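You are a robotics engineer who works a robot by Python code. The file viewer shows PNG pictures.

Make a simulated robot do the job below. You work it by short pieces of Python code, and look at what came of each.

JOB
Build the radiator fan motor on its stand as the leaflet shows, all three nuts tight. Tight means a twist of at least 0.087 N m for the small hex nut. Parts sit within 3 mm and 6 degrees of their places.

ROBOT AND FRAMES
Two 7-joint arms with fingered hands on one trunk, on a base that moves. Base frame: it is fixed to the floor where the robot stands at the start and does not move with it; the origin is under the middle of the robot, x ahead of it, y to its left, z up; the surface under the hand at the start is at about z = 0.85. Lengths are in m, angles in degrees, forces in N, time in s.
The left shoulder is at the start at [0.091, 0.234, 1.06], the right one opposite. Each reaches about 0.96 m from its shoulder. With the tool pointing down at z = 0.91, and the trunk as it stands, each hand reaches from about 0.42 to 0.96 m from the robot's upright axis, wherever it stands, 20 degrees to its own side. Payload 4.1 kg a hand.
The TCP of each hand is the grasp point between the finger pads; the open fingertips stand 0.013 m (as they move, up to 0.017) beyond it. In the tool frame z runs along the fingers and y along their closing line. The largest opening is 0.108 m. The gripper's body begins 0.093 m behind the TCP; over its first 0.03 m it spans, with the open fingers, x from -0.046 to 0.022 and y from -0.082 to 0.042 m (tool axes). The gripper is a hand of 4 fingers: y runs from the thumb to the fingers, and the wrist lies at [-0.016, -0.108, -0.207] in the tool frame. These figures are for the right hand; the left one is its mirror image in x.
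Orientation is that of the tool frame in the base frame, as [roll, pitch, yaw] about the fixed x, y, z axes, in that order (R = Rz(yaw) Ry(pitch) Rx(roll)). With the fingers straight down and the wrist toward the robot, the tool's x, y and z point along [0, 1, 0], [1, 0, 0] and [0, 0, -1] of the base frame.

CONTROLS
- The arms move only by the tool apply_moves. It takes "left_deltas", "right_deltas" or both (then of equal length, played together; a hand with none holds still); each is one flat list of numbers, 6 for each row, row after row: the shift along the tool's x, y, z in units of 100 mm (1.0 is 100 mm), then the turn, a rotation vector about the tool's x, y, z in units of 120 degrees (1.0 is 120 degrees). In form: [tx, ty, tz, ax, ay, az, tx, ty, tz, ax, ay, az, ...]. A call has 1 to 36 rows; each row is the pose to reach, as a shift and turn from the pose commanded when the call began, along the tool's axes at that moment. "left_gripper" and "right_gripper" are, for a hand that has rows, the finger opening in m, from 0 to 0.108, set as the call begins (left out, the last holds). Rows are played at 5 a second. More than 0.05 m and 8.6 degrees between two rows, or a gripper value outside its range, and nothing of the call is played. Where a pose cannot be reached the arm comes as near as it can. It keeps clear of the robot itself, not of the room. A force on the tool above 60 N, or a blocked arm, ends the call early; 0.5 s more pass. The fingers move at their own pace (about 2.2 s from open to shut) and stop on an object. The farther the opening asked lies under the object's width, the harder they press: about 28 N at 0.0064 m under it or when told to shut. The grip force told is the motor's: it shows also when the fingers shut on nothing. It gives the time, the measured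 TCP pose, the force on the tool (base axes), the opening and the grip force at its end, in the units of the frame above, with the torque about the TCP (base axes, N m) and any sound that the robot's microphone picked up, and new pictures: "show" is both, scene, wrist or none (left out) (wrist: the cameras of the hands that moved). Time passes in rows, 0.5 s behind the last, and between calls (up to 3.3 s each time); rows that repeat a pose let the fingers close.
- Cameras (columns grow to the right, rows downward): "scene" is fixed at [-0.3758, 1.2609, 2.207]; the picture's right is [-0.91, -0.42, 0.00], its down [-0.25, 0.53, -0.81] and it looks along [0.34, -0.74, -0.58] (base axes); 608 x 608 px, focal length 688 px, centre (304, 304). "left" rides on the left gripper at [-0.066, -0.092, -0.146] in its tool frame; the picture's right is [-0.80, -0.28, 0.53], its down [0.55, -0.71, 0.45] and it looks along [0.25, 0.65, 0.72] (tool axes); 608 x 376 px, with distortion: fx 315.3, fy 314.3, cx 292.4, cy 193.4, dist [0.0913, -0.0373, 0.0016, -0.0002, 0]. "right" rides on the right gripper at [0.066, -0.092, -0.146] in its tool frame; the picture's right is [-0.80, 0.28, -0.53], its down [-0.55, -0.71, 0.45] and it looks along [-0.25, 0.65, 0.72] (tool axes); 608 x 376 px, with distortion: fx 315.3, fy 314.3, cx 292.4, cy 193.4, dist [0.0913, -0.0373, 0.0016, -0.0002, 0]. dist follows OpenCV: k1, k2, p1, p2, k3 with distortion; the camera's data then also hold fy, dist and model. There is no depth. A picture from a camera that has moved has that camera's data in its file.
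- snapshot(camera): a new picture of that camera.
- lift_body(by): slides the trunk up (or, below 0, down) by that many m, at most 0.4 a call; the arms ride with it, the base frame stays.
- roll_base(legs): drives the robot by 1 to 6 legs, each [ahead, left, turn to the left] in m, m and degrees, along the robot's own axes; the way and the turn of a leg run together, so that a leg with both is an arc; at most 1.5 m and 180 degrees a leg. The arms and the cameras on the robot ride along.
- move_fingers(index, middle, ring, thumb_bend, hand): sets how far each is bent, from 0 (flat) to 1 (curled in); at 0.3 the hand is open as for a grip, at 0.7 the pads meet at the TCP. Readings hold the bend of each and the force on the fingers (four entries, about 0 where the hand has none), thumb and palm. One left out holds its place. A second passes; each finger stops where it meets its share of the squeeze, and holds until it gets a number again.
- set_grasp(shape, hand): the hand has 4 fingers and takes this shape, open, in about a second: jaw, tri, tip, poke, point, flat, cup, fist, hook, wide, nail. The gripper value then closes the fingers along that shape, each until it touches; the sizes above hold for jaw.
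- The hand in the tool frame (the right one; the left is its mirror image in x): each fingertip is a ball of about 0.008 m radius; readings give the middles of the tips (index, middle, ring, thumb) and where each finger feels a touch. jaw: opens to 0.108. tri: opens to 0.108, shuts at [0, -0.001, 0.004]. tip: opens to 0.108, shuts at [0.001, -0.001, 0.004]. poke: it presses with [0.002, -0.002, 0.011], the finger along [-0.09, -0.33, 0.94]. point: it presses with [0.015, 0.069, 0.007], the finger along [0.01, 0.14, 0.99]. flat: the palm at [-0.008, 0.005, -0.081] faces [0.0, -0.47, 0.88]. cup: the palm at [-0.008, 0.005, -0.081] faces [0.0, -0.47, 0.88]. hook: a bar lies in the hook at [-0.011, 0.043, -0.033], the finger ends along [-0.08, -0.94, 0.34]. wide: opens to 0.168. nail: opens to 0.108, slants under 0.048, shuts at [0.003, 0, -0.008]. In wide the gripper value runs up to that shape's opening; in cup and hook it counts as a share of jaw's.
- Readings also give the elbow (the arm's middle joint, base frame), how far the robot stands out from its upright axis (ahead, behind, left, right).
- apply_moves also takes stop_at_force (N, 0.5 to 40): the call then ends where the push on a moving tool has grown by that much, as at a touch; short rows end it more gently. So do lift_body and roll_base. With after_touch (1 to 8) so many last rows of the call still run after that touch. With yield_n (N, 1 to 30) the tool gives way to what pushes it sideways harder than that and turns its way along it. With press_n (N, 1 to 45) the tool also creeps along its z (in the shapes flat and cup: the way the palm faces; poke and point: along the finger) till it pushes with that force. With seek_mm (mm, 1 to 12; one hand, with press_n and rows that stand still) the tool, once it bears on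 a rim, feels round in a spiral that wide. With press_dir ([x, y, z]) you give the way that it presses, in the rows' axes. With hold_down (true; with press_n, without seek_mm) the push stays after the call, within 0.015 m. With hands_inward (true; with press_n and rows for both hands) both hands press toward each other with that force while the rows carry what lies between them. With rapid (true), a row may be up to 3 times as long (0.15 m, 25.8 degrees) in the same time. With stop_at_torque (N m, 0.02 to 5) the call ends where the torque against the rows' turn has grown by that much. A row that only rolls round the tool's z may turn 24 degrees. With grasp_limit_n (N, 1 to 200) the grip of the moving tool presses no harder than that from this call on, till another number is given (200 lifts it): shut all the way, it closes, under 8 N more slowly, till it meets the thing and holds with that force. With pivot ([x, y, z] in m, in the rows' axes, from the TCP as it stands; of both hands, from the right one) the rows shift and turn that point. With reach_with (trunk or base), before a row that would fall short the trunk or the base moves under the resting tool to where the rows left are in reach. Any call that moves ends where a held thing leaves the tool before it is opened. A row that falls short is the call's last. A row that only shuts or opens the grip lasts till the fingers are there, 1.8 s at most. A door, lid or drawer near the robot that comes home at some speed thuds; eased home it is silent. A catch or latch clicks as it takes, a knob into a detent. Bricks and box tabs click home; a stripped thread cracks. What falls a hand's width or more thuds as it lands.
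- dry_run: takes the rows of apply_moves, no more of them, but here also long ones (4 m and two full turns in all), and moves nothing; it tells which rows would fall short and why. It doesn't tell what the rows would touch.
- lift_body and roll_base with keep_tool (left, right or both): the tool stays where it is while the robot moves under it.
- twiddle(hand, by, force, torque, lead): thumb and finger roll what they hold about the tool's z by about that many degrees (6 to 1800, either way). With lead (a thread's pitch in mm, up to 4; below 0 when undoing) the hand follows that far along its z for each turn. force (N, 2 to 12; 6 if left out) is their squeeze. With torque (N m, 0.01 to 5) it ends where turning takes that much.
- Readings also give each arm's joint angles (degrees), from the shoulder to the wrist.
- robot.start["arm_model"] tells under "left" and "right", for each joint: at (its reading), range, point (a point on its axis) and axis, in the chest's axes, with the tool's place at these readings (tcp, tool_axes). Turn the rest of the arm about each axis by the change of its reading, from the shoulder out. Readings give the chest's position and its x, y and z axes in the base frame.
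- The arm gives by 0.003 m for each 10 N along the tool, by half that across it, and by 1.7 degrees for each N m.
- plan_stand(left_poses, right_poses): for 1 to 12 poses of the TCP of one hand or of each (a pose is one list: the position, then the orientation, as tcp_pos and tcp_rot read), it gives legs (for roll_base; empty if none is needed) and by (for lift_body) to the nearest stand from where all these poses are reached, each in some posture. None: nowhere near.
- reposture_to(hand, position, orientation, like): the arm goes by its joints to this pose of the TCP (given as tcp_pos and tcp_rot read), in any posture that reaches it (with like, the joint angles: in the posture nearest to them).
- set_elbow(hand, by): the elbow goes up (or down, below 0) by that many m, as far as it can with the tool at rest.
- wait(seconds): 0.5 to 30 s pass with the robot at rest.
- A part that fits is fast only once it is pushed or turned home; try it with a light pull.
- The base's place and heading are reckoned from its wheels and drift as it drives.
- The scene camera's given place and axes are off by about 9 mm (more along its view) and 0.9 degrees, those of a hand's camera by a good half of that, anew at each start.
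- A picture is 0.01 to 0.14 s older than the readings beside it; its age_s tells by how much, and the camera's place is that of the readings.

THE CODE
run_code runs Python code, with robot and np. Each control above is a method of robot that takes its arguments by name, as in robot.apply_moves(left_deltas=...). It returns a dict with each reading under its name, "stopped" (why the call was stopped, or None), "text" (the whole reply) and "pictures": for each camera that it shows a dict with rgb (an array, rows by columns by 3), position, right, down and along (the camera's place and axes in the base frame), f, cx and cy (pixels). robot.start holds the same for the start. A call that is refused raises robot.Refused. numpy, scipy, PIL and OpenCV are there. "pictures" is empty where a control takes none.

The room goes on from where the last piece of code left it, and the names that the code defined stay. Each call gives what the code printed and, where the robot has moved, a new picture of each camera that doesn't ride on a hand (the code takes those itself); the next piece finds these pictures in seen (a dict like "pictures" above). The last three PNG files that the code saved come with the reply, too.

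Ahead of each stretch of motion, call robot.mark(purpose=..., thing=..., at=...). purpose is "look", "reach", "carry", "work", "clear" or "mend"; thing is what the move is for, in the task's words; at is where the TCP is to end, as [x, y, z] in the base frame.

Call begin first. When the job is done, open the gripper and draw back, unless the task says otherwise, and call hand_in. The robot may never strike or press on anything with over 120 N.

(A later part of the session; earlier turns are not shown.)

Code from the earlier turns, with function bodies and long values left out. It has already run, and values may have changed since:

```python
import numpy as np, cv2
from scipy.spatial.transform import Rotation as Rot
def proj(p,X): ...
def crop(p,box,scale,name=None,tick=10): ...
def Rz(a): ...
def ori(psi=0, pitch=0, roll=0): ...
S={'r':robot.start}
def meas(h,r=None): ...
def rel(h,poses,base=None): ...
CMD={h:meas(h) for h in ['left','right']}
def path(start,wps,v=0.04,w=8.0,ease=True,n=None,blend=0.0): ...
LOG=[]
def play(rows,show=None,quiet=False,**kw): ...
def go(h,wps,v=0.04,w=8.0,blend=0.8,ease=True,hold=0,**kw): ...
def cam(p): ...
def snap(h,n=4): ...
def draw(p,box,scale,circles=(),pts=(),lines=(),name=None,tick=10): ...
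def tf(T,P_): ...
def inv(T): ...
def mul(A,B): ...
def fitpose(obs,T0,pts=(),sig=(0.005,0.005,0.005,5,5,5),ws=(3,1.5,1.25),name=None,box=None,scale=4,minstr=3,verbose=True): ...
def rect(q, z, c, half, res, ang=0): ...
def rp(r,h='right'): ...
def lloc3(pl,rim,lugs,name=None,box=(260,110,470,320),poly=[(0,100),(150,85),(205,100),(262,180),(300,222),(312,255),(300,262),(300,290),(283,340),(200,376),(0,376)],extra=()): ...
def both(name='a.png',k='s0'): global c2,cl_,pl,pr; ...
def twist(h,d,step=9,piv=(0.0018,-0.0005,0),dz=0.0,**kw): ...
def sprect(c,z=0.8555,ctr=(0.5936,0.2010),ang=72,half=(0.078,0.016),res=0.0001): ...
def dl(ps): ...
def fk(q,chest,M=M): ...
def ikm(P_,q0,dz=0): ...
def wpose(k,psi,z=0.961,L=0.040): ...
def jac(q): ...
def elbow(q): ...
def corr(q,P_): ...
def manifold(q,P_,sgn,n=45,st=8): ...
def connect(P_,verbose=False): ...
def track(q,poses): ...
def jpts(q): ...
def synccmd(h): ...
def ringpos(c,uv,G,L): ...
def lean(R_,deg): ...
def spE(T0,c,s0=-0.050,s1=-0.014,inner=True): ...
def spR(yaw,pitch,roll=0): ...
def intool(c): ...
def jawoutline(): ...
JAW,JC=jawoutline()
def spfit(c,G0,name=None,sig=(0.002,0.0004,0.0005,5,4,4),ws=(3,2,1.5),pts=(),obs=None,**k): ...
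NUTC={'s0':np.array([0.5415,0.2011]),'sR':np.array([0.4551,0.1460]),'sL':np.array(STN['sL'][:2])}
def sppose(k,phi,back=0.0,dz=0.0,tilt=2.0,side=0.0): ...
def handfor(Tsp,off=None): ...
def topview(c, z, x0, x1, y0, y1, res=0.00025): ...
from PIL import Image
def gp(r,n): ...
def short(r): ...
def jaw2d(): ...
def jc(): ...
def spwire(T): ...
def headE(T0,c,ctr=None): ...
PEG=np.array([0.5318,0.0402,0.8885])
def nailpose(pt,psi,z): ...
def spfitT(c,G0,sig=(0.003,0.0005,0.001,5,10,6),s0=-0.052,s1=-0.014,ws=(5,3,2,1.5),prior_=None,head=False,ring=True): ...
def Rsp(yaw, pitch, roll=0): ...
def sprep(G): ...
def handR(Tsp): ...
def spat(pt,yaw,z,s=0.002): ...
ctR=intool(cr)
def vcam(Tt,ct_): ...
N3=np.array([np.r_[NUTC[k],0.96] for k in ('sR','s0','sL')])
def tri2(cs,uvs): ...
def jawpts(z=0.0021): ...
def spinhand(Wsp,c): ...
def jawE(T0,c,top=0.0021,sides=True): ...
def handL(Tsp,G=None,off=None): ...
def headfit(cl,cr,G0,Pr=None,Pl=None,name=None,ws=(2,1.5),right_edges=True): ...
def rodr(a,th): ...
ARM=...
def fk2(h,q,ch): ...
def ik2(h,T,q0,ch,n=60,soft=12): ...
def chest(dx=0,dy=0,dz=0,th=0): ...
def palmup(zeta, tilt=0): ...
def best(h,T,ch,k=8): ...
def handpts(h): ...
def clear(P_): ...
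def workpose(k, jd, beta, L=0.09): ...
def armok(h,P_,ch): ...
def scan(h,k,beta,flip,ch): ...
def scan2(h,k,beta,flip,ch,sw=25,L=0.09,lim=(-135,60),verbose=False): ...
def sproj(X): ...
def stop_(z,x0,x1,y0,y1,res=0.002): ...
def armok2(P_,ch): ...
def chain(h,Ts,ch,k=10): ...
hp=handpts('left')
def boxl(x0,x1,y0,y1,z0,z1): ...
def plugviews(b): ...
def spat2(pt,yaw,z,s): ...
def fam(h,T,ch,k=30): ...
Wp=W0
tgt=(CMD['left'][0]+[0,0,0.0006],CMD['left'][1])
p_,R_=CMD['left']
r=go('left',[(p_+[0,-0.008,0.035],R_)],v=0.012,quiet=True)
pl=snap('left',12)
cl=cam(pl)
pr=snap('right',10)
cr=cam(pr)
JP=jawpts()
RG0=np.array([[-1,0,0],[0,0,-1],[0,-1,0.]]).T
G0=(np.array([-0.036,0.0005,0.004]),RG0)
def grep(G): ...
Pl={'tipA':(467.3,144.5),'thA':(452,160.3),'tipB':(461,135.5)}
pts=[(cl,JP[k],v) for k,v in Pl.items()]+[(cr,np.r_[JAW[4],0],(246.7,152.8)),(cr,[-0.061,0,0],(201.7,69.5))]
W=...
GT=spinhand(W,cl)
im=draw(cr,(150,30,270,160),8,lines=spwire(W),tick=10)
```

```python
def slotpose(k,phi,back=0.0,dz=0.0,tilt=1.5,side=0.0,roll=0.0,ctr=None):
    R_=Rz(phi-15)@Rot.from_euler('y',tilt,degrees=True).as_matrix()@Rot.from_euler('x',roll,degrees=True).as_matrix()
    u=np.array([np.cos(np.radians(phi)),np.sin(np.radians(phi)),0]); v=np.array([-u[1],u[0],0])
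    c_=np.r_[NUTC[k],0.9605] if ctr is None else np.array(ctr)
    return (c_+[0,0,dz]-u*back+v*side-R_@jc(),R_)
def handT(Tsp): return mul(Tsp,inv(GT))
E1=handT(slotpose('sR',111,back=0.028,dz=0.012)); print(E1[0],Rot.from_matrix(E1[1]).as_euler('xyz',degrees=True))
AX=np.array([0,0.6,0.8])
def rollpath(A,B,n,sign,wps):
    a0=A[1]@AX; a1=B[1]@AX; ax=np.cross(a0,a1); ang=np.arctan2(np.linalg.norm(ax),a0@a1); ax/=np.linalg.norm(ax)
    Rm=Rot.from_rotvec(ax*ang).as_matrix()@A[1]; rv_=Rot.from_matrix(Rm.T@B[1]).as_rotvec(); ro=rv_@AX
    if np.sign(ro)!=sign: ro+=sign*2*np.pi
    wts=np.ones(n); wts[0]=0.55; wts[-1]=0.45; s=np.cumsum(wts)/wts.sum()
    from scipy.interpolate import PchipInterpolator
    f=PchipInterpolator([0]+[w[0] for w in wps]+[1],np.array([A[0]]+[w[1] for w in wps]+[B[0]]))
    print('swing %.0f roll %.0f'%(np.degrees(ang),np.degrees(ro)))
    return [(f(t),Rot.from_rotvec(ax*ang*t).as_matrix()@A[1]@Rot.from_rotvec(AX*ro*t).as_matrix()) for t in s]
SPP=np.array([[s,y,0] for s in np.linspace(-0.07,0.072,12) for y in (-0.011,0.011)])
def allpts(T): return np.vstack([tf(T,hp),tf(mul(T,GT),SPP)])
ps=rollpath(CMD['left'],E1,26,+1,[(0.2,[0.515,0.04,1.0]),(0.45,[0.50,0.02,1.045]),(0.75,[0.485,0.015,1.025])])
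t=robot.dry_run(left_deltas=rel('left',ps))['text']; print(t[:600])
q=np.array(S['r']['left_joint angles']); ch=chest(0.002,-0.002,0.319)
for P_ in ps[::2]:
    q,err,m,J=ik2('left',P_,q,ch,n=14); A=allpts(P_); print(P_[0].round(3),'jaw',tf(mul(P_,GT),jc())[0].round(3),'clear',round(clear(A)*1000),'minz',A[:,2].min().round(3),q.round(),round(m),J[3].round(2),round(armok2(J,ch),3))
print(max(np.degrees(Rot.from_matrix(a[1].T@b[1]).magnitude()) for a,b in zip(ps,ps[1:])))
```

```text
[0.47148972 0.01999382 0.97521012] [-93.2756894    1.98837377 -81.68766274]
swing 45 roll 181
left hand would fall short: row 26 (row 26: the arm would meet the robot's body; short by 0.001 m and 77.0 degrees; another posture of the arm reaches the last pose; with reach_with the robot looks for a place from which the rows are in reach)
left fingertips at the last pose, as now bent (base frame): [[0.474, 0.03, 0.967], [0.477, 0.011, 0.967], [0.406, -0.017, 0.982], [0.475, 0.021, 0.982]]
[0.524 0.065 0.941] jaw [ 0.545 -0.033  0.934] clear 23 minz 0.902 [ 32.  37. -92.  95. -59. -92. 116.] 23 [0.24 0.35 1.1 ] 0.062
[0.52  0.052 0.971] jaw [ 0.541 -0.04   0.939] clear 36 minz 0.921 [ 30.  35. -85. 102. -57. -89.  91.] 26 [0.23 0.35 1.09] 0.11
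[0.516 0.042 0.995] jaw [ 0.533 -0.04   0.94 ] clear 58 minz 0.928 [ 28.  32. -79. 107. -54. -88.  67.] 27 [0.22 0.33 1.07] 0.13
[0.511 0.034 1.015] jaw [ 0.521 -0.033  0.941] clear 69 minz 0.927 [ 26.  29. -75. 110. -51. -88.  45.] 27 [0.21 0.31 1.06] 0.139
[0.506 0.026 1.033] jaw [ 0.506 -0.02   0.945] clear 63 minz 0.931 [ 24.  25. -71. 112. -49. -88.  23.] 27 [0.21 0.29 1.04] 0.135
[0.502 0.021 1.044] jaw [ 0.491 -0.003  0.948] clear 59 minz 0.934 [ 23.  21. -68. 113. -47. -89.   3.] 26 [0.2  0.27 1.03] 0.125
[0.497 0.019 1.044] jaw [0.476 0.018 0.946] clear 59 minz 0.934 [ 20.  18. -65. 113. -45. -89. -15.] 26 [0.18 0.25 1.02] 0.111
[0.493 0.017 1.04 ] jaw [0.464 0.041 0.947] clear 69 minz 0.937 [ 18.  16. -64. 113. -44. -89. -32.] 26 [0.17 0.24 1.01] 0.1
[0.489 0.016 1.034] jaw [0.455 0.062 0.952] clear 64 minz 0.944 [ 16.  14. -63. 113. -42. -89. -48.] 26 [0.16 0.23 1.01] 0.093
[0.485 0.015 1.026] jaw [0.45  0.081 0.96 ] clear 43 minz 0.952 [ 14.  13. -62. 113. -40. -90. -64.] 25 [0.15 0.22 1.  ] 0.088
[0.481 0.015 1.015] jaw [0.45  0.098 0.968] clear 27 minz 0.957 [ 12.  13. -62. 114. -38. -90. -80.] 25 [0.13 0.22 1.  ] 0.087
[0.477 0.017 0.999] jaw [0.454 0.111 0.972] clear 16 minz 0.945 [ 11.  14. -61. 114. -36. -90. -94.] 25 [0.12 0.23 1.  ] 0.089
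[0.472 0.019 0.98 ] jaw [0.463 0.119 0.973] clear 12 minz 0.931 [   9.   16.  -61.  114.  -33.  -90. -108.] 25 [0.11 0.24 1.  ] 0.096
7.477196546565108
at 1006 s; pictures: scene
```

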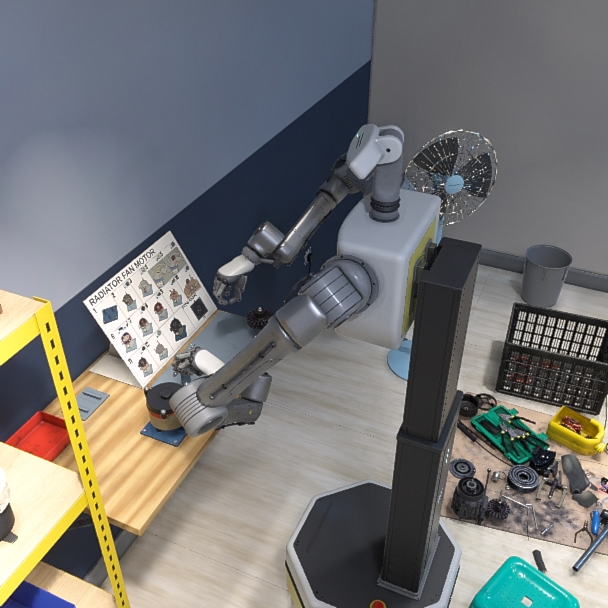

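```python
def dr(ps,h='left'):
    t=robot.dry_run(**{h+'_deltas':rel(h,ps)})['text']; return t.split('\n')[0][:330]
for n in (18,22,24,25): print(n,dr(ps[:n]))
print()
def hov(k,phi,back=0.028,dz=0.03): return handT(slotpose(k,phi,back=back,dz=dz))
import io,contextlib
def quiet(f,*a,**k):
    with contextlib.redirect_stdout(io.StringIO()): return f(*a,**k)
for nm,E in (('sR111',hov('sR',111)),('sR96',hov('sR',96)),('sR81',hov('sR',81)),('sR66',hov('sR',66)),('sR51',hov('sR',51)),('sR171',hov('sR',171)),('s0 159',hov('s0',159)),('s0 129',hov('s0',129)),('s0 99',hov('s0',99))):
    p2=quiet(rollpath,CMD['left'],E,26,+1,[(0.45,[0.50,0.03,1.045])]); print(nm,dr(p2))
```

```text
18 every row is in reach
22 every row is in reach
24 every row is in reach
25 every row is in reach

sR111 left hand would fall short: row 26 (row 26: the arm would meet the robot's body; short by 0.001 m and 72.0 degrees; another posture of the arm reaches the last pose; with reach_with the robot looks for a place from which the rows are in reach)
sR96 left hand would fall short: row 25, 26 (row 25: the arm would meet the robot's body; short by 0.001 m and 46.0 degrees; another posture of the arm reaches the last pose; with reach_with the robot looks for a place from which the rows are in reach)
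sR81 left hand would fall short: row 24, 25 (row 24: the arm would meet the robot's body; short by 0.001 m and 22.0 degrees; another posture of the arm reaches the last pose; with reach_with the robot looks for a place from which the rows are in reach)
sR66 every row is in reach
sR51 left hand would fall short: row 23 (row 23: joint 4, 7 at its end (1 is at the shoulder); short by 0.003 m and 23.0 degrees; another posture of the arm reaches the last pose; with reach_with the robot looks for a place from which the rows are in reach)
sR171 every row is in reach
s0 159 every row is in reach
s0 129 every row is in reach
s0 99 left hand would fall short: row 25, 26 (row 25: the arm would meet the robot's body; short by 0.001 m and 39.0 degrees; another posture of the arm reaches the last pose; with reach_with the robot looks for a place from which the rows are in reach)
at 1006 s; pictures: scene
```

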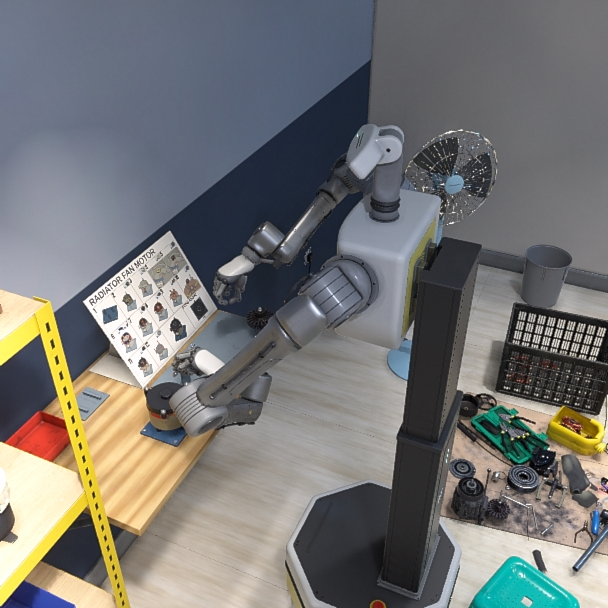

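```python
def camgap(h,q,ch=None):
    ch=ch or chest(0.002,-0.002,0.319); p,R_,J,Z=fk2(h,q,ch); c=p+R_@np.array([-0.066 if h=='left' else 0.066,-0.092,-0.146])
    e,w=J[3],J[5]; a=Z[4]; t=np.clip((c-w)@a,*sorted(((e-w)@a,0))); return np.linalg.norm(c-w-a*t)
g=[]
for r in LOG:
    for h in ('left','right'):
        if isinstance(r,dict) and r.get(h+'_joint angles'): g.append((round(camgap(h,r[h+'_joint angles']),4),h,r[h+'_joint angles'][4:]))
print(sorted(g)[:4])
q0=np.array(S['r']['left_joint angles'])
print('j7   ',*['%5d'%j7 for j7 in range(-160,161,20)])
for j6 in (-110,-100,-90,-80,-70,-60,-40,40,60,80,100):
    print('%5d'%j6,*['%5.0f'%(1000*camgap('left',np.r_[q0[:5],j6,j7])) for j7 in range(-160,161,20)])
def swivel(h,T,q,ch,step=6,n=14):
    out=[]
    for sg in (1,-1):
        q1=np.array(q,float); prev=None; seq=[]
        for i in range(n):
            p,R_,J,Z=fk2(h,q1,ch); Jm=np.vstack([np.cross(Z,p-J).T,Z.T]); v=np.linalg.svd(Jm)[2][-1]
            if prev is None: v=v*np.sign(v[2] if abs(v[2])>0.1 else v[0])*sg
            else: v=v*np.sign(v@prev)
            prev=v; q1,err,m,J=ik2(h,T,q1+v*step*2,ch,n=5)
            if err>0.003 or m<3: break
            seq.append((q1,m,J))
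        out=out+seq if sg==1 else seq[::-1]+out
    return out
for nm,T,qq in (('sR111',handT(slotpose('sR',111)),[0,16,-54,115,-38,-76,-115]),('s0 159',handT(slotpose('s0',159)),[27,0,-33,71,-38,-94,-90]),('s0 129',handT(slotpose('s0',129)),[17,5,-33,91,-38,-84,-100]),('sL66',handT(slotpose('sL',66)),[11,78,-73,118,-60,-19,-67])):
    q1,err,m,J=ik2('left',T,qq,ch); print(nm)
    for q2,m,J in swivel('left',T,q1,ch)[::2]: print('   ',q2.round().astype(int).tolist(),round(m),J[3].round(2),'cam',round(camgap('left',q2)*1000),round(armok2(J,ch),3))
```

```text
[(np.float64(0.0418), 'right', [133.2, -102.0, -83.0]), (np.float64(0.0425), 'right', [136.7, -108.0, -94.0]), (np.float64(0.0427), 'right', [132.4, -101.6, -83.5]), (np.float64(0.0428), 'right', [132.3, -101.5, -83.4])]
j7     -160  -140  -120  -100   -80   -60   -40   -20     0    20    40    60    80   100   120   140   160
 -110   100    89    71    47    27    34    57    79    95   103   104   104   104   104   104   104   104
 -100   102    94    78    58    44    48    66    85    98   104   104   104   104   104   104   104   104
  -90   103    98    85    70    59    62    75    91   101   104   104   104   104   104   104   104   104
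  -80   104   101    92    80    73    75    85    96   103   104   104   104   104   104   104   104   104
  -70   104   103    97    90    85    86    92   100   104   104   104   104   104   104   104   104   104
  -60   104   104   101    97    94    94    98   103   104   104   104   104   104   104   104   104   104
  -40   104   104   104   104   103   103   104   104   104   104   104   104   104   104   104   104   104
   40   104   104   104   104   104   104   104   104   104   104   104   104   104   103   103   104   104
   60   104   104   104   104   104   104   104   104   104   104   104   101    97    94    94    98   103
   80   104   104   104   104   104   104   104   104   104   104   101    92    80    73    75    85    96
  100   104   104   104   104   104   104   104   104   104   102    94    78    58    44    48    66    85
sR111
    [80, 22, -137, 126, 14, -96, -21] 10 [0.43 0.2  1.3 ] cam 86 0.141
    [69, 29, -126, 125, 7, -100, -36] 15 [0.4  0.26 1.25] cam 70 0.141
    [57, 33, -114, 123, -1, -102, -50] 13 [0.36 0.3  1.19] cam 54 0.141
    [45, 35, -102, 122, -8, -102, -64] 13 [0.3  0.33 1.14] cam 43 0.141
    [32, 33, -89, 120, -16, -100, -78] 15 [0.25 0.33 1.09] cam 44 0.137
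    [21, 29, -76, 118, -23, -96, -92] 19 [0.18 0.32 1.04] cam 57 0.122
    [10, 23, -65, 117, -30, -90, -105] 25 [0.11 0.29 1.01] cam 74 0.103
    [-5, 8, -49, 115, -39, -78, -125] 29 [0.02 0.2  0.98] cam 96 0.072
    [-13, -3, -40, 114, -44, -68, -139] 20 [-0.03  0.12  0.99] cam 103 0.024
    [-20, -16, -32, 113, -46, -58, -152] 7 [-0.06  0.04  1.01] cam 104 -0.016
s0 159
    [82, 22, -121, 89, 56, -86, -24] 26 [0.43 0.19 1.32] cam 90 0.132
    [72, 26, -108, 88, 46, -95, -32] 20 [0.41 0.23 1.26] cam 78 0.132
    [62, 26, -94, 86, 34, -102, -41] 13 [0.39 0.25 1.21] cam 62 0.129
    [52, 24, -81, 83, 21, -107, -52] 8 [0.36 0.25 1.16] cam 47 0.109
    [44, 19, -68, 80, 7, -108, -63] 7 [0.32 0.23 1.11] cam 34 0.093
    [38, 13, -56, 76, -8, -107, -73] 8 [0.29 0.2  1.08] cam 32 0.084
    [32, 6, -43, 73, -22, -103, -84] 12 [0.26 0.17 1.05] cam 41 0.09
    [27, -6, -24, 69, -43, -93, -96] 17 [0.22 0.1  1.04] cam 63 0.052
    [26, -15, -10, 67, -57, -85, -102] 8 [0.21 0.05 1.04] cam 77 0.033
s0 129
    [86, 26, -134, 110, 31, -81, -21] 13 [0.43 0.21 1.35] cam 95 0.135
    [75, 32, -121, 109, 24, -88, -33] 26 [0.41 0.27 1.3 ] cam 83 0.134
    [63, 35, -108, 108, 17, -93, -45] 22 [0.38 0.3  1.24] cam 68 0.123
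    [52, 35, -94, 106, 8, -97, -58] 18 [0.34 0.32 1.18] cam 54 0.114
    [41, 32, -80, 104, -1, -98, -71] 17 [0.3  0.32 1.12] cam 47 0.105
    [31, 27, -67, 102, -11, -96, -84] 19 [0.25 0.3  1.07] cam 51 0.101
    [22, 19, -55, 100, -21, -93, -97] 22 [0.2  0.26 1.03] cam 64 0.106
    [12, 5, -37, 96, -35, -83, -115] 28 [0.14 0.18 1.  ] cam 87 0.056
    [7, -7, -26, 95, -44, -75, -127] 16 [0.1  0.11 0.99] cam 98 0.013
    [4, -19, -14, 93, -52, -64, -137] 4 [0.08 0.03 1.01] cam 103 -0.014
sL66
    [65, 70, -142, 121, -61, -49, -45] 5 [0.26 0.48 1.35] cam 102 0.113
    [53, 76, -126, 121, -60, -41, -53] 21 [0.21 0.51 1.33] cam 103 0.153
    [40, 79, -110, 122, -57, -35, -61] 22 [0.17 0.52 1.31] cam 104 0.181
    [26, 80, -94, 123, -52, -30, -71] 21 [0.13 0.53 1.29] cam 104 0.181
    [8, 77, -73, 124, -41, -25, -89] 20 [0.07 0.53 1.25] cam 104 0.181
    [-1, 74, -62, 126, -30, -24, -104] 18 [0.04 0.53 1.23] cam 104 0.181
    [-9, 69, -53, 128, -18, -25, -120] 16 [0.01 0.52 1.21] cam 104 0.181
    [-14, 64, -45, 130, -6, -27, -137] 14 [-0.02  0.5   1.18] cam 104 0.181
    [-19, 58, -37, 132, 7, -31, -154] 12 [-0.05  0.48  1.16] cam 104 0.181
at 1006 s; pictures: none, as the robot has not moved
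```

```python
def ikmin(h,T,q0,ch,n=12):
    A=ARM[h]; q=np.array(q0,float)
    for it in range(n):
        p,R_,P_,Z=fk2(h,q,ch); e=np.r_[T[0]-p,0.2*Rot.from_matrix(T[1]@R_.T).as_rotvec()]
        J=np.vstack([np.cross(Z,p-P_).T,0.2*Z.T]); dq=np.degrees(J.T@np.linalg.solve(J@J.T+1e-5*np.eye(6),e)); q=q+dq*min(1,15/max(np.abs(dq).max(),1e-9))
    p,R_,P_,Z=fk2(h,q,ch); lo,hi=A['rng'].T
    return q,np.minimum(q-lo,hi-q).min(),P_
for k,phis,qq in (('sR',(111,96,81,66,51),[72,27,-130,125,9,-99,-32]),('sR',(171,156,141,126,111),[84,15,-123,93,68,-93,-8]),('s0',(159,144,129,114,99),[80,23,-118,89,54,-88,-26])):
    q1=qq
    for phi in phis:
        T=handT(slotpose(k,phi)); q1,m,J=ikmin('left',T,q1,ch); print(k,phi,q1.round().astype(int).tolist(),round(m),J[3].round(2),'cam',round(camgap('left',q1)*1000),'clear',round(clear(tf(T,hp))*1000))
print('swivel now')
for q2,m,J in swivel('left',meas('left',S['r']),ikmin('left',meas('left',S['r']),q0,ch)[0],ch)[::2]: print('   ',q2.round().astype(int).tolist(),round(m),J[3].round(2))
```

```text
sR 111 [72, 28, -129, 125, 9, -99, -31] 16 [0.41 0.25 1.26] cam 75 clear 63
sR 96 [74, 30, -140, 129, -6, -94, -34] 7 [0.41 0.26 1.28] cam 77 clear 73
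sR 81 [77, 33, -151, 129, -23, -87, -36] -4 [0.41 0.28 1.3 ] cam 81 clear 73
sR 66 [80, 36, -161, 127, -41, -78, -36] -14 [0.41 0.3  1.33] cam 89 clear 69
sR 51 [84, 38, -168, 121, -58, -69, -32] -21 [0.41 0.31 1.36] cam 96 clear 49
sR 171 [84, 16, -121, 92, 71, -92, -10] 23 [0.43 0.15 1.32] cam 96 clear 27
sR 156 [86, 16, -125, 103, 61, -90, -9] 22 [0.43 0.14 1.33] cam 97 clear 25
sR 141 [88, 15, -131, 112, 49, -89, -8] 16 [0.43 0.14 1.34] cam 98 clear 32
sR 126 [89, 14, -138, 120, 36, -90, -7] 9 [0.43 0.13 1.35] cam 98 clear 46
sR 111 [89, 14, -146, 126, 20, -90, -7] 1 [0.43 0.13 1.35] cam 98 clear 63
s0 159 [79, 23, -118, 89, 54, -88, -26] 27 [0.43 0.2  1.31] cam 88 clear 8
s0 144 [81, 26, -124, 101, 42, -86, -25] 23 [0.43 0.22 1.32] cam 90 clear 29
s0 129 [82, 29, -130, 110, 29, -83, -25] 17 [0.43 0.23 1.33] cam 91 clear 26
s0 114 [83, 32, -137, 117, 13, -81, -26] 10 [0.42 0.25 1.34] cam 92 clear 24
s0 99 [83, 35, -146, 120, -5, -76, -28] 1 [0.42 0.28 1.35] cam 94 clear 6
swivel now
    [50, 34, -119, 95, -42, -108, 136] 7 [0.33 0.32 1.16]
    [35, 37, -97, 93, -57, -94, 125] 21 [0.25 0.35 1.11]
    [24, 35, -82, 92, -67, -84, 119] 31 [0.2  0.35 1.07]
    [14, 32, -67, 91, -76, -72, 115] 43 [0.14 0.34 1.04]
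    [5, 26, -53, 90, -86, -60, 113] 49 [0.09 0.31 1.01]
    [-2, 18, -39, 90, -97, -47, 113] 41 [0.04 0.27 1.  ]
    [-8, 10, -27, 90, -110, -35, 117] 33 [0.   0.22 0.99]
    [-12, 3, -18, 92, -125, -26, 126] 26 [-0.02  0.18  0.98]
at 1006 s; pictures: none, as the robot has not moved
```

```python
for start in ([5,26,-53,90,-86,-60,113],[-2,18,-39,90,-97,-47,113]):
    q1=ikmin('left',meas('left',S['r']),start,ch)[0]
    for P_ in ps: q1,m,J=ikmin('left',P_,q1,ch,4)
    print(q1.round(),round(m),J[3].round(2),camgap('left',q1).round(3),armok2(J,ch).round(3))
r=robot.set_elbow(hand='left',by=-0.105); S['r']=r; LOG.append(r); rp(r,'left'); print(r['left_joint angles'],r['left_elbow']); synccmd('left')
ps=rollpath(CMD['left'],E1,26,+1,[(0.2,[0.515,0.04,1.0]),(0.45,[0.50,0.02,1.045]),(0.75,[0.485,0.015,1.025])])
print(dr(ps))
ext=ps[:-1:2]+[E1,handT(slotpose('sR',111)),handT(slotpose('sR',96)),handT(slotpose('sR',81)),handT(slotpose('sR',66)),handT(slotpose('sR',51))]
print(dr(ext))
q1=np.array(r['left_joint angles'])
for P_ in ext:
    q1,m,J=ikmin('left',P_,q1,ch,6); print(q1.round(),round(m),J[3].round(2),camgap('left',q1).round(3),armok2(J,ch).round(3))
```

```text
[  31.   28.  -84.  118.  -17. -101.  -84.] 14 [0.24 0.3  1.07] 0.044 0.138
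[  14.   20.  -66.  115.  -29.  -93. -105.] 22 [0.14 0.26 1.01] 0.07 0.11
t 1007.5 stop None p [0.5248 0.0684 0.9322] psi 6.4 F [0.7, 0.1, -0.4] T [0.02, -0.01, -0.01] open 0.0 gf 14.1 ff [6.0, 6.3, 0.1, 0.1, 12.6, 0.0] 
   touch [[-0.0093, 0.0017, 0.0039], [0.0094, 0.0023, 0.004], None, [-0.0013, -0.0013, 0.0041]] tips [[-0.0087, 0.0076, 0.0041], [-0.0006, -0.0074, 0.0023]] gap 15.0
[7.8, 28.0, -56.6, 90.2, -83.3, -63.6, 113.8] [0.1009, 0.3233, 1.0235]
swing 45 roll 181
left hand would fall short: row 26 (row 26: the arm would meet the robot's body; short by 0.001 m and 77.0 degrees; another posture of the arm reaches the last pose; with reach_with the robot looks for a place from which the rows are in reach)
left hand would fall short: row 14, 15, 16, 17 (row 14: the arm would meet the robot's body; short by 0.001 m and 77.0 degrees; another posture of the arm reaches the last pose; with reach_with the robot looks for a place from which the rows are in reach)
[  8.  27. -56.  93. -81. -63. 106.] 50 [0.1  0.32 1.02] 0.104 0.062
[  8.  25. -56. 100. -73. -64.  79.] 44 [0.11 0.3  1.01] 0.104 0.11
[ 10.  23. -57. 105. -66. -68.  55.] 39 [0.12 0.29 1.01] 0.104 0.127
[ 13.  21. -59. 109. -59. -74.  34.] 35 [0.14 0.28 1.01] 0.104 0.12
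[ 16.  19. -62. 111. -54. -80.  15.] 33 [0.16 0.26 1.01] 0.104 0.114
[ 19.  19. -64. 113. -49. -86.  -1.] 29 [0.18 0.25 1.02] 0.102 0.113
[ 22.  19. -67. 114. -44. -90. -14.] 25 [0.19 0.25 1.03] 0.094 0.116
[ 24.  19. -70. 114. -40. -94. -26.] 21 [0.21 0.26 1.03] 0.083 0.121
[ 26.  20. -73. 115. -35. -97. -37.] 18 [0.22 0.26 1.04] 0.071 0.128
[  28.   22.  -76.  116.  -30. -100.  -48.] 15 [0.23 0.27 1.05] 0.058 0.135
[  30.   24.  -80.  117.  -25. -102.  -58.] 13 [0.24 0.28 1.06] 0.046 0.137
[  32.   26.  -83.  118.  -20. -103.  -68.] 12 [0.25 0.29 1.07] 0.039 0.14
[  34.   29.  -87.  119.  -15. -102.  -77.] 13 [0.26 0.3  1.08] 0.039 0.142
[  35.   29.  -88.  119.  -14. -102.  -79.] 13 [0.26 0.31 1.09] 0.04 0.142
[  33.   33.  -90.  120.  -16. -100.  -77.] 15 [0.25 0.33 1.09] 0.043 0.138
[ 34.  42. -96. 126. -22. -88. -81.] 18 [0.24 0.38 1.12] 0.063 0.111
[  35.   53. -102.  129.  -29.  -71.  -84.] 15 [0.23 0.44 1.17] 0.084 0.099
[  37.   63. -106.  129.  -37.  -51.  -84.] 15 [0.21 0.48 1.22] 0.099 0.122
[  38.   72. -104.  124.  -49.  -28.  -81.] 20 [0.19 0.51 1.27] 0.104 0.162
at 1007 s; pictures: scene
```

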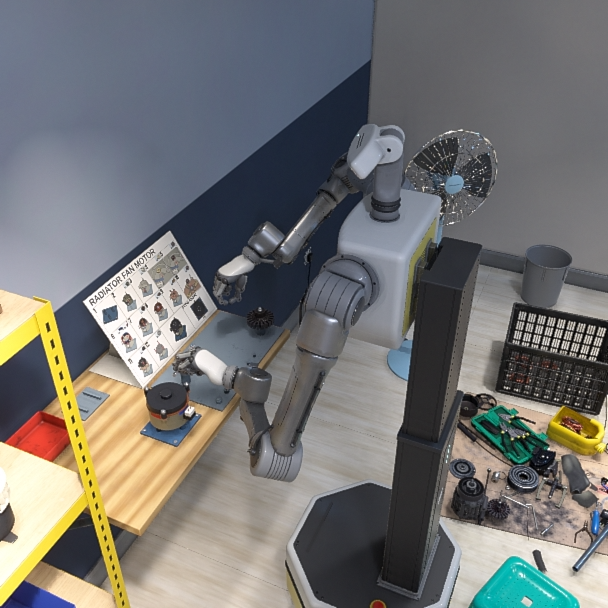

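```python
E1=handT(slotpose('sR',111,back=0.040,dz=0.025))
qE=ikmin('left',E1,[-3,10,-50,115,-38,-79,-122],ch)[0]; print(E1[0],qE.round(1),camgap('left',qE))
ps=rollpath(CMD['left'],E1,26,+1,[(0.2,[0.515,0.04,1.0]),(0.45,[0.50,0.02,1.045]),(0.75,[0.485,0.015,1.025])])
for cut in (5,8):
    q1=np.array(S['r']['left_joint angles'])
    for P_ in ps[:cut]: q1,m,J=ikmin('left',P_,q1,ch,4)
    print('cut',cut,ps[cut-1][0].round(3),q1.round())
    for t in np.linspace(0,1,11):
        q=q1+(qE-q1)*t; p,R_,J,Z=fk2('left',q,ch); A=allpts((p,R_)); print('  ',p.round(3),'jaw',tf(mul((p,R_),GT),jc())[0].round(3),'clear',round(clear(A)*1000),'minz',A[:,2].min().round(3),'miny',A[:,1].min().round(3),camgap('left',q).round(3),armok2(J,ch).round(3))
```

```text
[0.47579014 0.00879086 0.98821012] [   1.1    5.   -51.7  113.1  -39.   -84.4 -124.8] 0.09187090616066686
swing 45 roll 181
cut 5 [0.516 0.042 0.995] [ 10.  23. -57. 105. -66. -68.  55.]
   [0.516 0.042 0.995] jaw [ 0.533 -0.04   0.94 ] clear 58 minz 0.928 miny -0.082 0.104 0.127
   [0.509 0.05  0.992] jaw [ 0.52  -0.015  0.917] clear 41 minz 0.904 miny -0.072 0.104 0.12
   [0.501 0.057 0.99 ] jaw [0.504 0.012 0.901] clear 17 minz 0.888 miny -0.075 0.104 0.113
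   [0.494 0.062 0.99 ] jaw [0.486 0.039 0.893] clear 27 minz 0.88 miny -0.077 0.104 0.105
   [0.489 0.064 0.992] jaw [0.468 0.065 0.894] clear 52 minz 0.882 miny -0.074 0.099 0.098
   [0.484 0.063 0.994] jaw [0.454 0.088 0.901] clear 38 minz 0.892 miny -0.083 0.09 0.091
   [0.481 0.058 0.995] jaw [0.445 0.106 0.915] clear 19 minz 0.907 miny -0.088 0.08 0.084
   [0.48  0.051 0.996] jaw [0.442 0.119 0.933] clear 7 minz 0.926 miny -0.089 0.073 0.077
   [0.479 0.04  0.995] jaw [0.446 0.124 0.952] clear 1 minz 0.936 miny -0.084 0.074 0.07
   [0.478 0.026 0.993] jaw [0.455 0.121 0.97 ] clear 8 minz 0.939 miny -0.074 0.082 0.063
   [0.476 0.009 0.988] jaw [0.469 0.109 0.985] clear 28 minz 0.938 miny -0.064 0.092 0.057
cut 8 [0.509 0.03  1.025] [ 14.  20. -60. 110. -57. -77.  25.]
   [0.509 0.03  1.025] jaw [ 0.514 -0.027  0.943] clear 66 minz 0.929 miny -0.094 0.104 0.117
   [0.503 0.036 1.021] jaw [ 0.499 -0.002  0.928] clear 41 minz 0.915 miny -0.097 0.104 0.11
   [0.497 0.041 1.017] jaw [0.484 0.023 0.92 ] clear 34 minz 0.907 miny -0.096 0.102 0.103
   [0.492 0.044 1.015] jaw [0.471 0.047 0.918] clear 48 minz 0.906 miny -0.091 0.096 0.097
   [0.488 0.046 1.014] jaw [0.459 0.069 0.921] clear 58 minz 0.911 miny -0.098 0.088 0.09
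   [0.485 0.045 1.012] jaw [0.451 0.088 0.928] clear 37 minz 0.92 miny -0.101 0.079 0.084
   [0.483 0.041 1.009] jaw [0.446 0.103 0.939] clear 22 minz 0.932 miny -0.1 0.072 0.079
   [0.482 0.036 1.006] jaw [0.447 0.113 0.952] clear 12 minz 0.946 miny -0.095 0.07 0.073
   [0.48  0.029 1.002] jaw [0.451 0.117 0.965] clear 8 minz 0.944 miny -0.087 0.075 0.068
   [0.478 0.02  0.996] jaw [0.459 0.116 0.976] clear 16 minz 0.943 miny -0.075 0.083 0.062
   [0.476 0.009 0.988] jaw [0.469 0.109 0.985] clear 28 minz 0.938 miny -0.064 0.092 0.057
at 1007 s; pictures: none, as the robot has not moved
```

```python
E1=handT(slotpose('sR',111,back=0.028,dz=0.012))
ps=rollpath(CMD['left'],E1,26,+1,[(0.2,[0.515,0.04,1.0]),(0.45,[0.50,0.02,1.045]),(0.75,[0.485,0.015,1.025])])
robot.mark(purpose='carry',thing='spanner',at=[float(v) for v in E1[0]])
A_=ps[:19]; t=dr(A_); assert t.startswith('every'),t
r=play({'left':A_},quiet=True); rp(r,'left'); print(r['left_joint angles'],r['left_elbow'])
assert r['left_gripper_force']>8 and r['stopped'] is None
r=robot.set_elbow(hand='left',by=-0.10); S['r']=r; LOG.append(r); print(r['left_joint angles'],r['left_elbow'],r['left_tcp_pos']); synccmd('left')
B_=ps[19:]; print(dr(B_))
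ext=B_+[handT(slotpose('sR',a)) for a in (111,96,81,66,51)]; print(dr(ext))
q1=np.array(r['left_joint angles'])
for P_ in ext:
    q1,m,J=ikmin('left',P_,q1,ch,6); print(q1.round(),round(m),J[3].round(2),camgap('left',q1).round(3),armok2(J,ch).round(3))
```

```text
swing 45 roll 181
t 1011.8 stop None p [0.4864 0.0144 1.0259] psi -146.3 F [-0.6, -0.1, -0.8] T [0.0, -0.01, -0.01] open 0.0 gf 13.5 ff [6.6, 5.8, 0.0, 0.0, 12.1, 0.0] 
   touch [[-0.0096, 0.0036, 0.0036], [0.0096, 0.0023, 0.0043], None, [-0.0008, -0.0004, 0.0036]] tips [[-0.0101, 0.0084, 0.0037], [-0.0006, -0.0074, 0.0023]] gap 15.8
[28.7, 22.4, -77.0, 115.8, -30.4, -100.5, -47.4] [0.2316, 0.2685, 1.0512]
[6.1, 6.3, -54.2, 112.3, -46.5, -81.4, -73.5] [0.0923, 0.1833, 0.986] [0.4865, 0.0143, 1.0261]
every row is in reach
every row is in reach
[  7.   7. -55. 113. -44. -84. -80.] 30 [0.1  0.19 0.99] 0.068 0.064
[  8.   9. -57. 113. -42. -86. -86.] 29 [0.1  0.2  0.99] 0.067 0.07
[  8.  11. -58. 113. -40. -87. -91.] 28 [0.1  0.21 0.99] 0.067 0.076
[  9.  12. -59. 114. -37. -89. -96.] 26 [0.11 0.22 0.99] 0.069 0.083
[  10.   14.  -61.  114.  -35.  -90. -102.] 25 [0.11 0.23 1.  ] 0.071 0.091
[  10.   16.  -62.  115.  -32.  -91. -107.] 24 [0.12 0.25 1.  ] 0.074 0.099
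[  11.   17.  -63.  115.  -31.  -91. -109.] 24 [0.12 0.25 1.  ] 0.075 0.103
[   8.   21.  -63.  117.  -32.  -89. -108.] 26 [0.1  0.28 1.  ] 0.077 0.1
[   6.   32.  -66.  124.  -28.  -77. -112.] 20 [0.08 0.35 1.03] 0.089 0.092
[   5.   45.  -68.  130.  -25.  -63. -116.] 14 [0.07 0.42 1.07] 0.099 0.099
[   6.   57.  -70.  131.  -21.  -45. -120.] 13 [0.07 0.47 1.14] 0.104 0.122
[   9.   69.  -72.  129.  -17.  -25. -125.] 15 [0.08 0.51 1.2 ] 0.104 0.162
at 1013 s; pictures: scene
```

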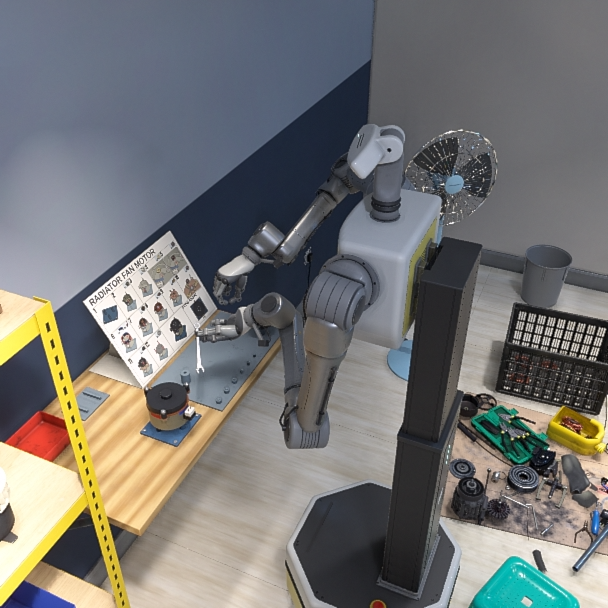

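```python
RO=(np.array([0.523,0.203,0.992]),ori(100))
c=vcam(RO,ctR); print(c['position'],proj(c,N3).round())
pr_=path(CMD['right'],[(np.array([0.57,-0.08,1.035]),ori(72,6)),(np.array([0.575,0.08,1.045]),ori(88)),(np.array([0.535,0.19,1.01]),ori(98)),RO],v=0.035,w=6,blend=0.9)
n=max(len(B_),len(pr_)); pl_=B_+[B_[-1]]*(n-len(B_))
t=robot.dry_run(left_deltas=rel('left',pl_),right_deltas=rel('right',pr_))['text']; print(n,t[:200])
hpR=handpts('right')
from scipy.spatial.distance import cdist
print([round(1000*cdist(allpts(a),tf(b,hpR)).min()) for a,b in zip(pl_,pr_)],[round(1000*clear(tf(b,hpR))) for b in pr_])
assert t.startswith('every')
r=play({'left':pl_,'right':pr_},quiet=True); rp(r,'left'); print(r['left_joint angles'],r['left_elbow'],r['right_joint angles'])
pl=snap('left',12); cl=cam(pl); pr=snap('right',12); cr=cam(pr)
W=mul(cl['T'],GT)
Image.fromarray(draw(cl,(230,40,608,300),4,lines=spwire(W),tick=50)).save('a.png')
Image.fromarray(draw(cr,(0,120,330,376),5,lines=spwire(W),tick=50)).save('b.png')
```

```text
[0.47024428 0.0996684  1.13639472] [[117. 279.]
 [295. 295.]
 [239. 160.]]
14 every row is in reach
left fingertips at the last pose, as now bent (base frame): [[0.474, 0.031, 0.967], [0.477, 0.012, 0.967], [0.406, -0.017, 0.982], [0.475, 0.021, 0.982]]
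right fingertips at the 
[77, 72, 81, 73, 72, 74, 72, 75, 78, 82, 72, 61, 57, 56] [45, 76, 88, 81, 78, 79, 81, 82, 86, 66, 47, 36, 23, 12]
t 1017.1 stop None p [0.4723 0.0206 0.9746] psi -171.5 F [-0.8, -0.5, -0.2] T [0.0, 0.01, -0.01] open 0.0 gf 14.1 ff [6.3, 5.1, 0.1, 0.1, 11.2, 0.0] 
   touch [[-0.01, 0.0032, 0.0037], [0.0092, 0.0009, 0.0041], None, [-0.0016, -0.0005, 0.0026]] tips [[-0.0101, 0.0084, 0.0037], [-0.0006, -0.0074, 0.0023]] gap 15.8
[11.6, 18.3, -64.6, 114.5, -31.4, -91.6, -106.4] [0.1207, 0.2578, 1.008] [99.6, -3.0, -133.6, 57.2, 19.7, 29.3, 84.9]
at 1017 s; pictures: scene, a.png, b.png
```

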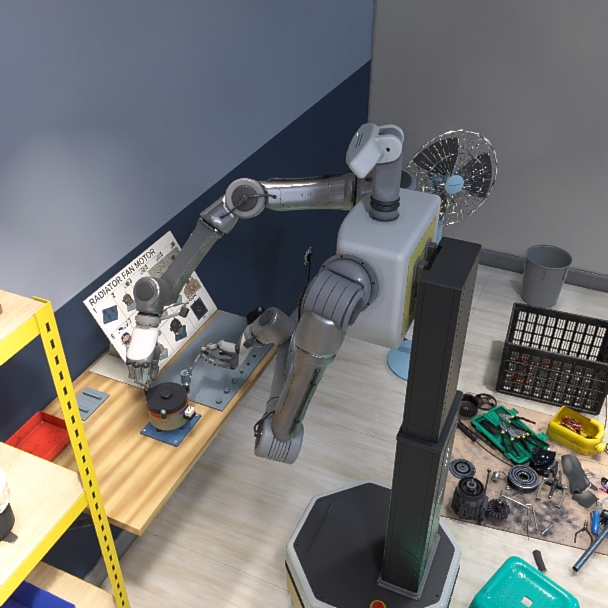

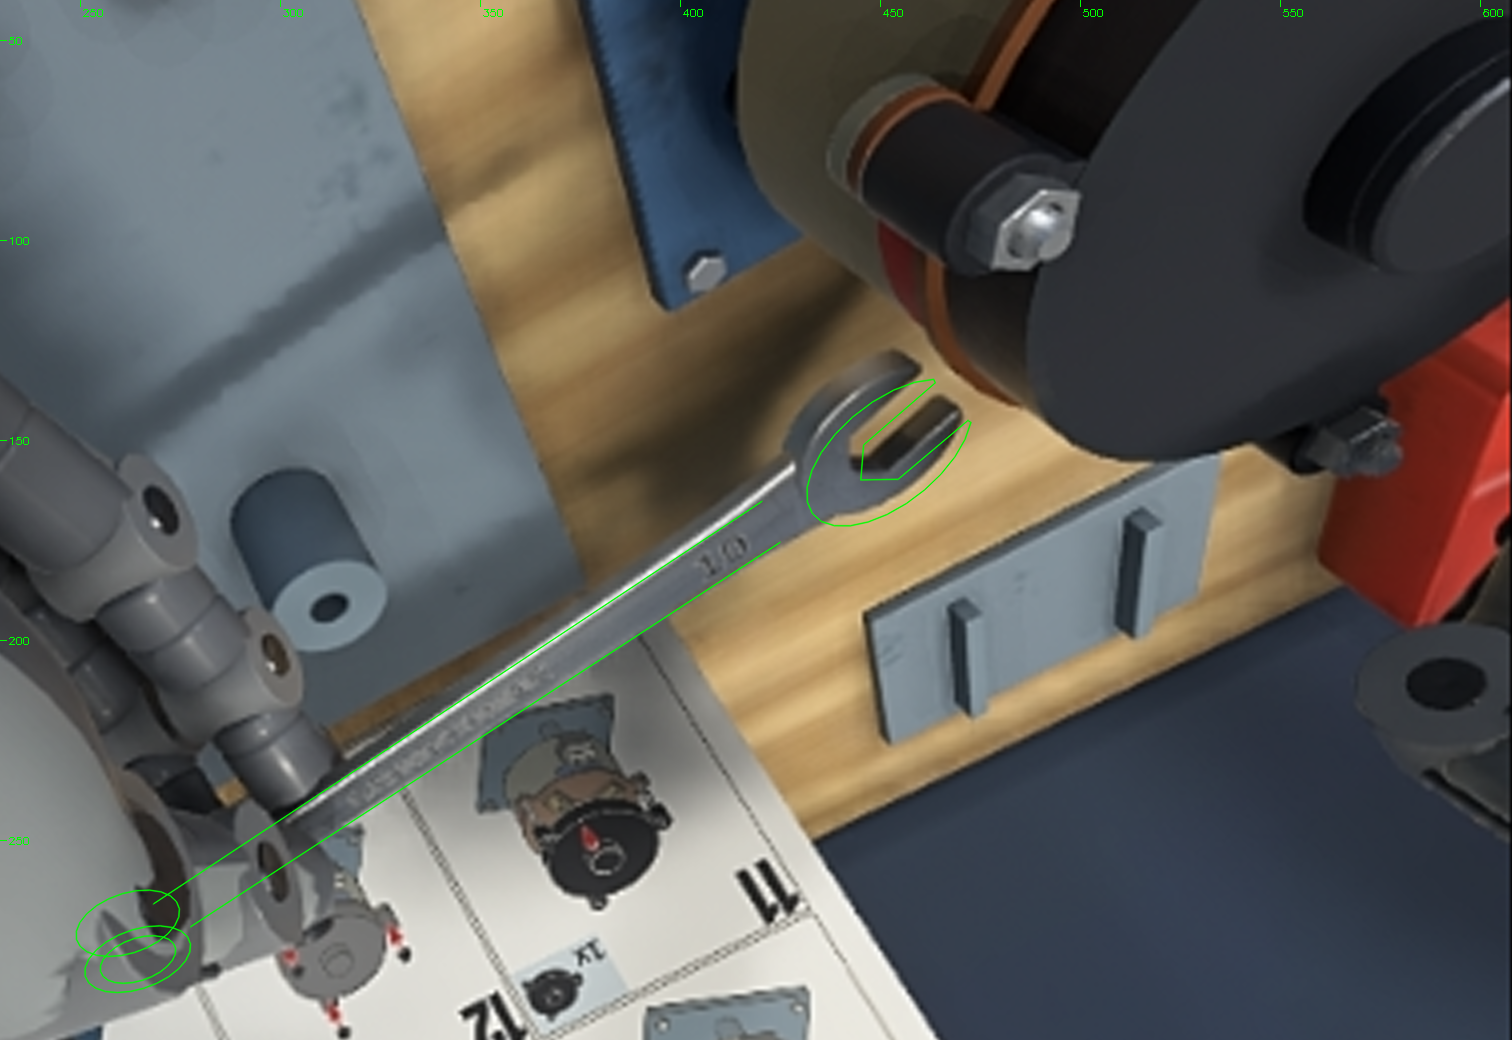

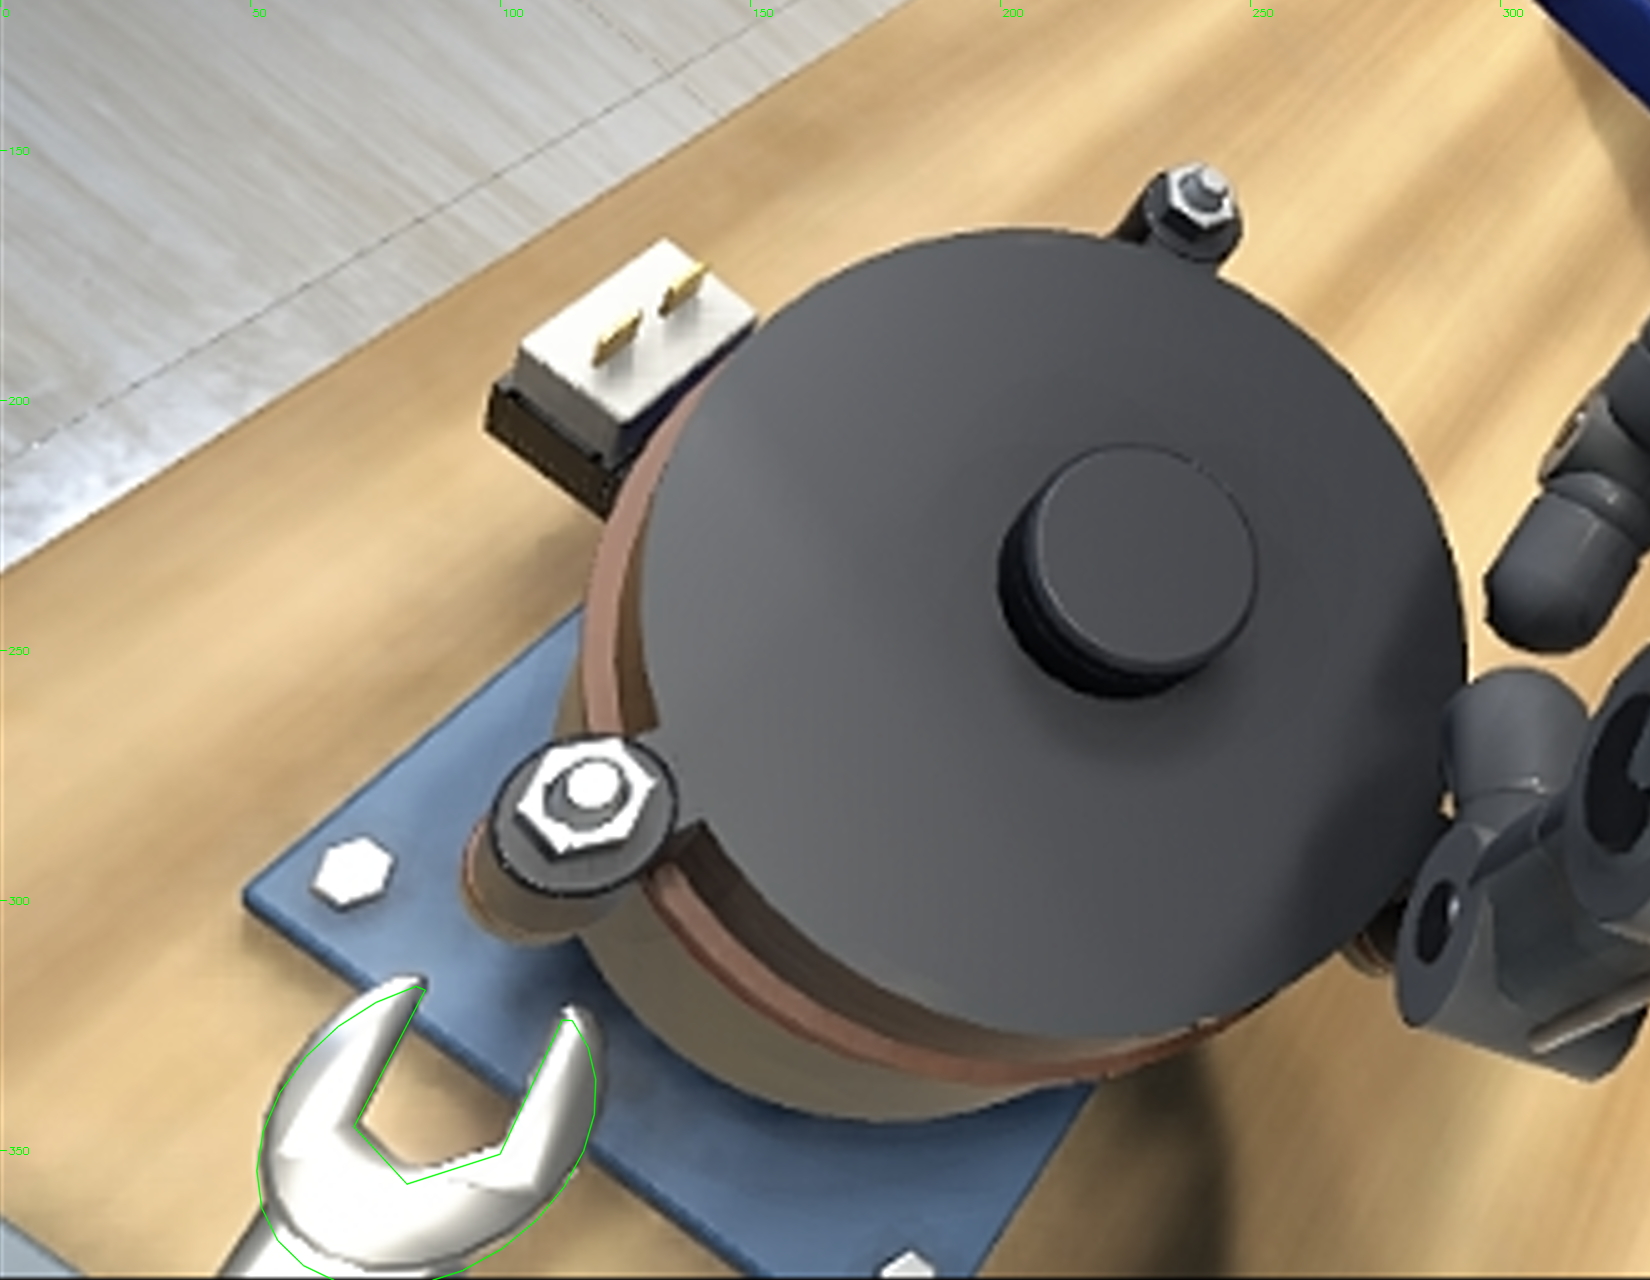

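```python
pr=snap('right',24); cr=cam(pr); pl=snap('left',24); cl=cam(pl)
A=crop(cr,(40,255,150,376),9,None,10); B=crop(cl,(415,65,515,186),9,None,10)
Image.fromarray(np.hstack([A,(255*(B/255.)**0.75).astype(np.uint8)])).save('a.png')
Image.fromarray(np.clip(rect(cr,0.9725,np.array([0.4655,0.1195]),(0.016,0.016),0.00004,21),0,255).astype(np.uint8)).save('b.png')
```

```text
at 1017 s; pictures: a.png, b.png
```

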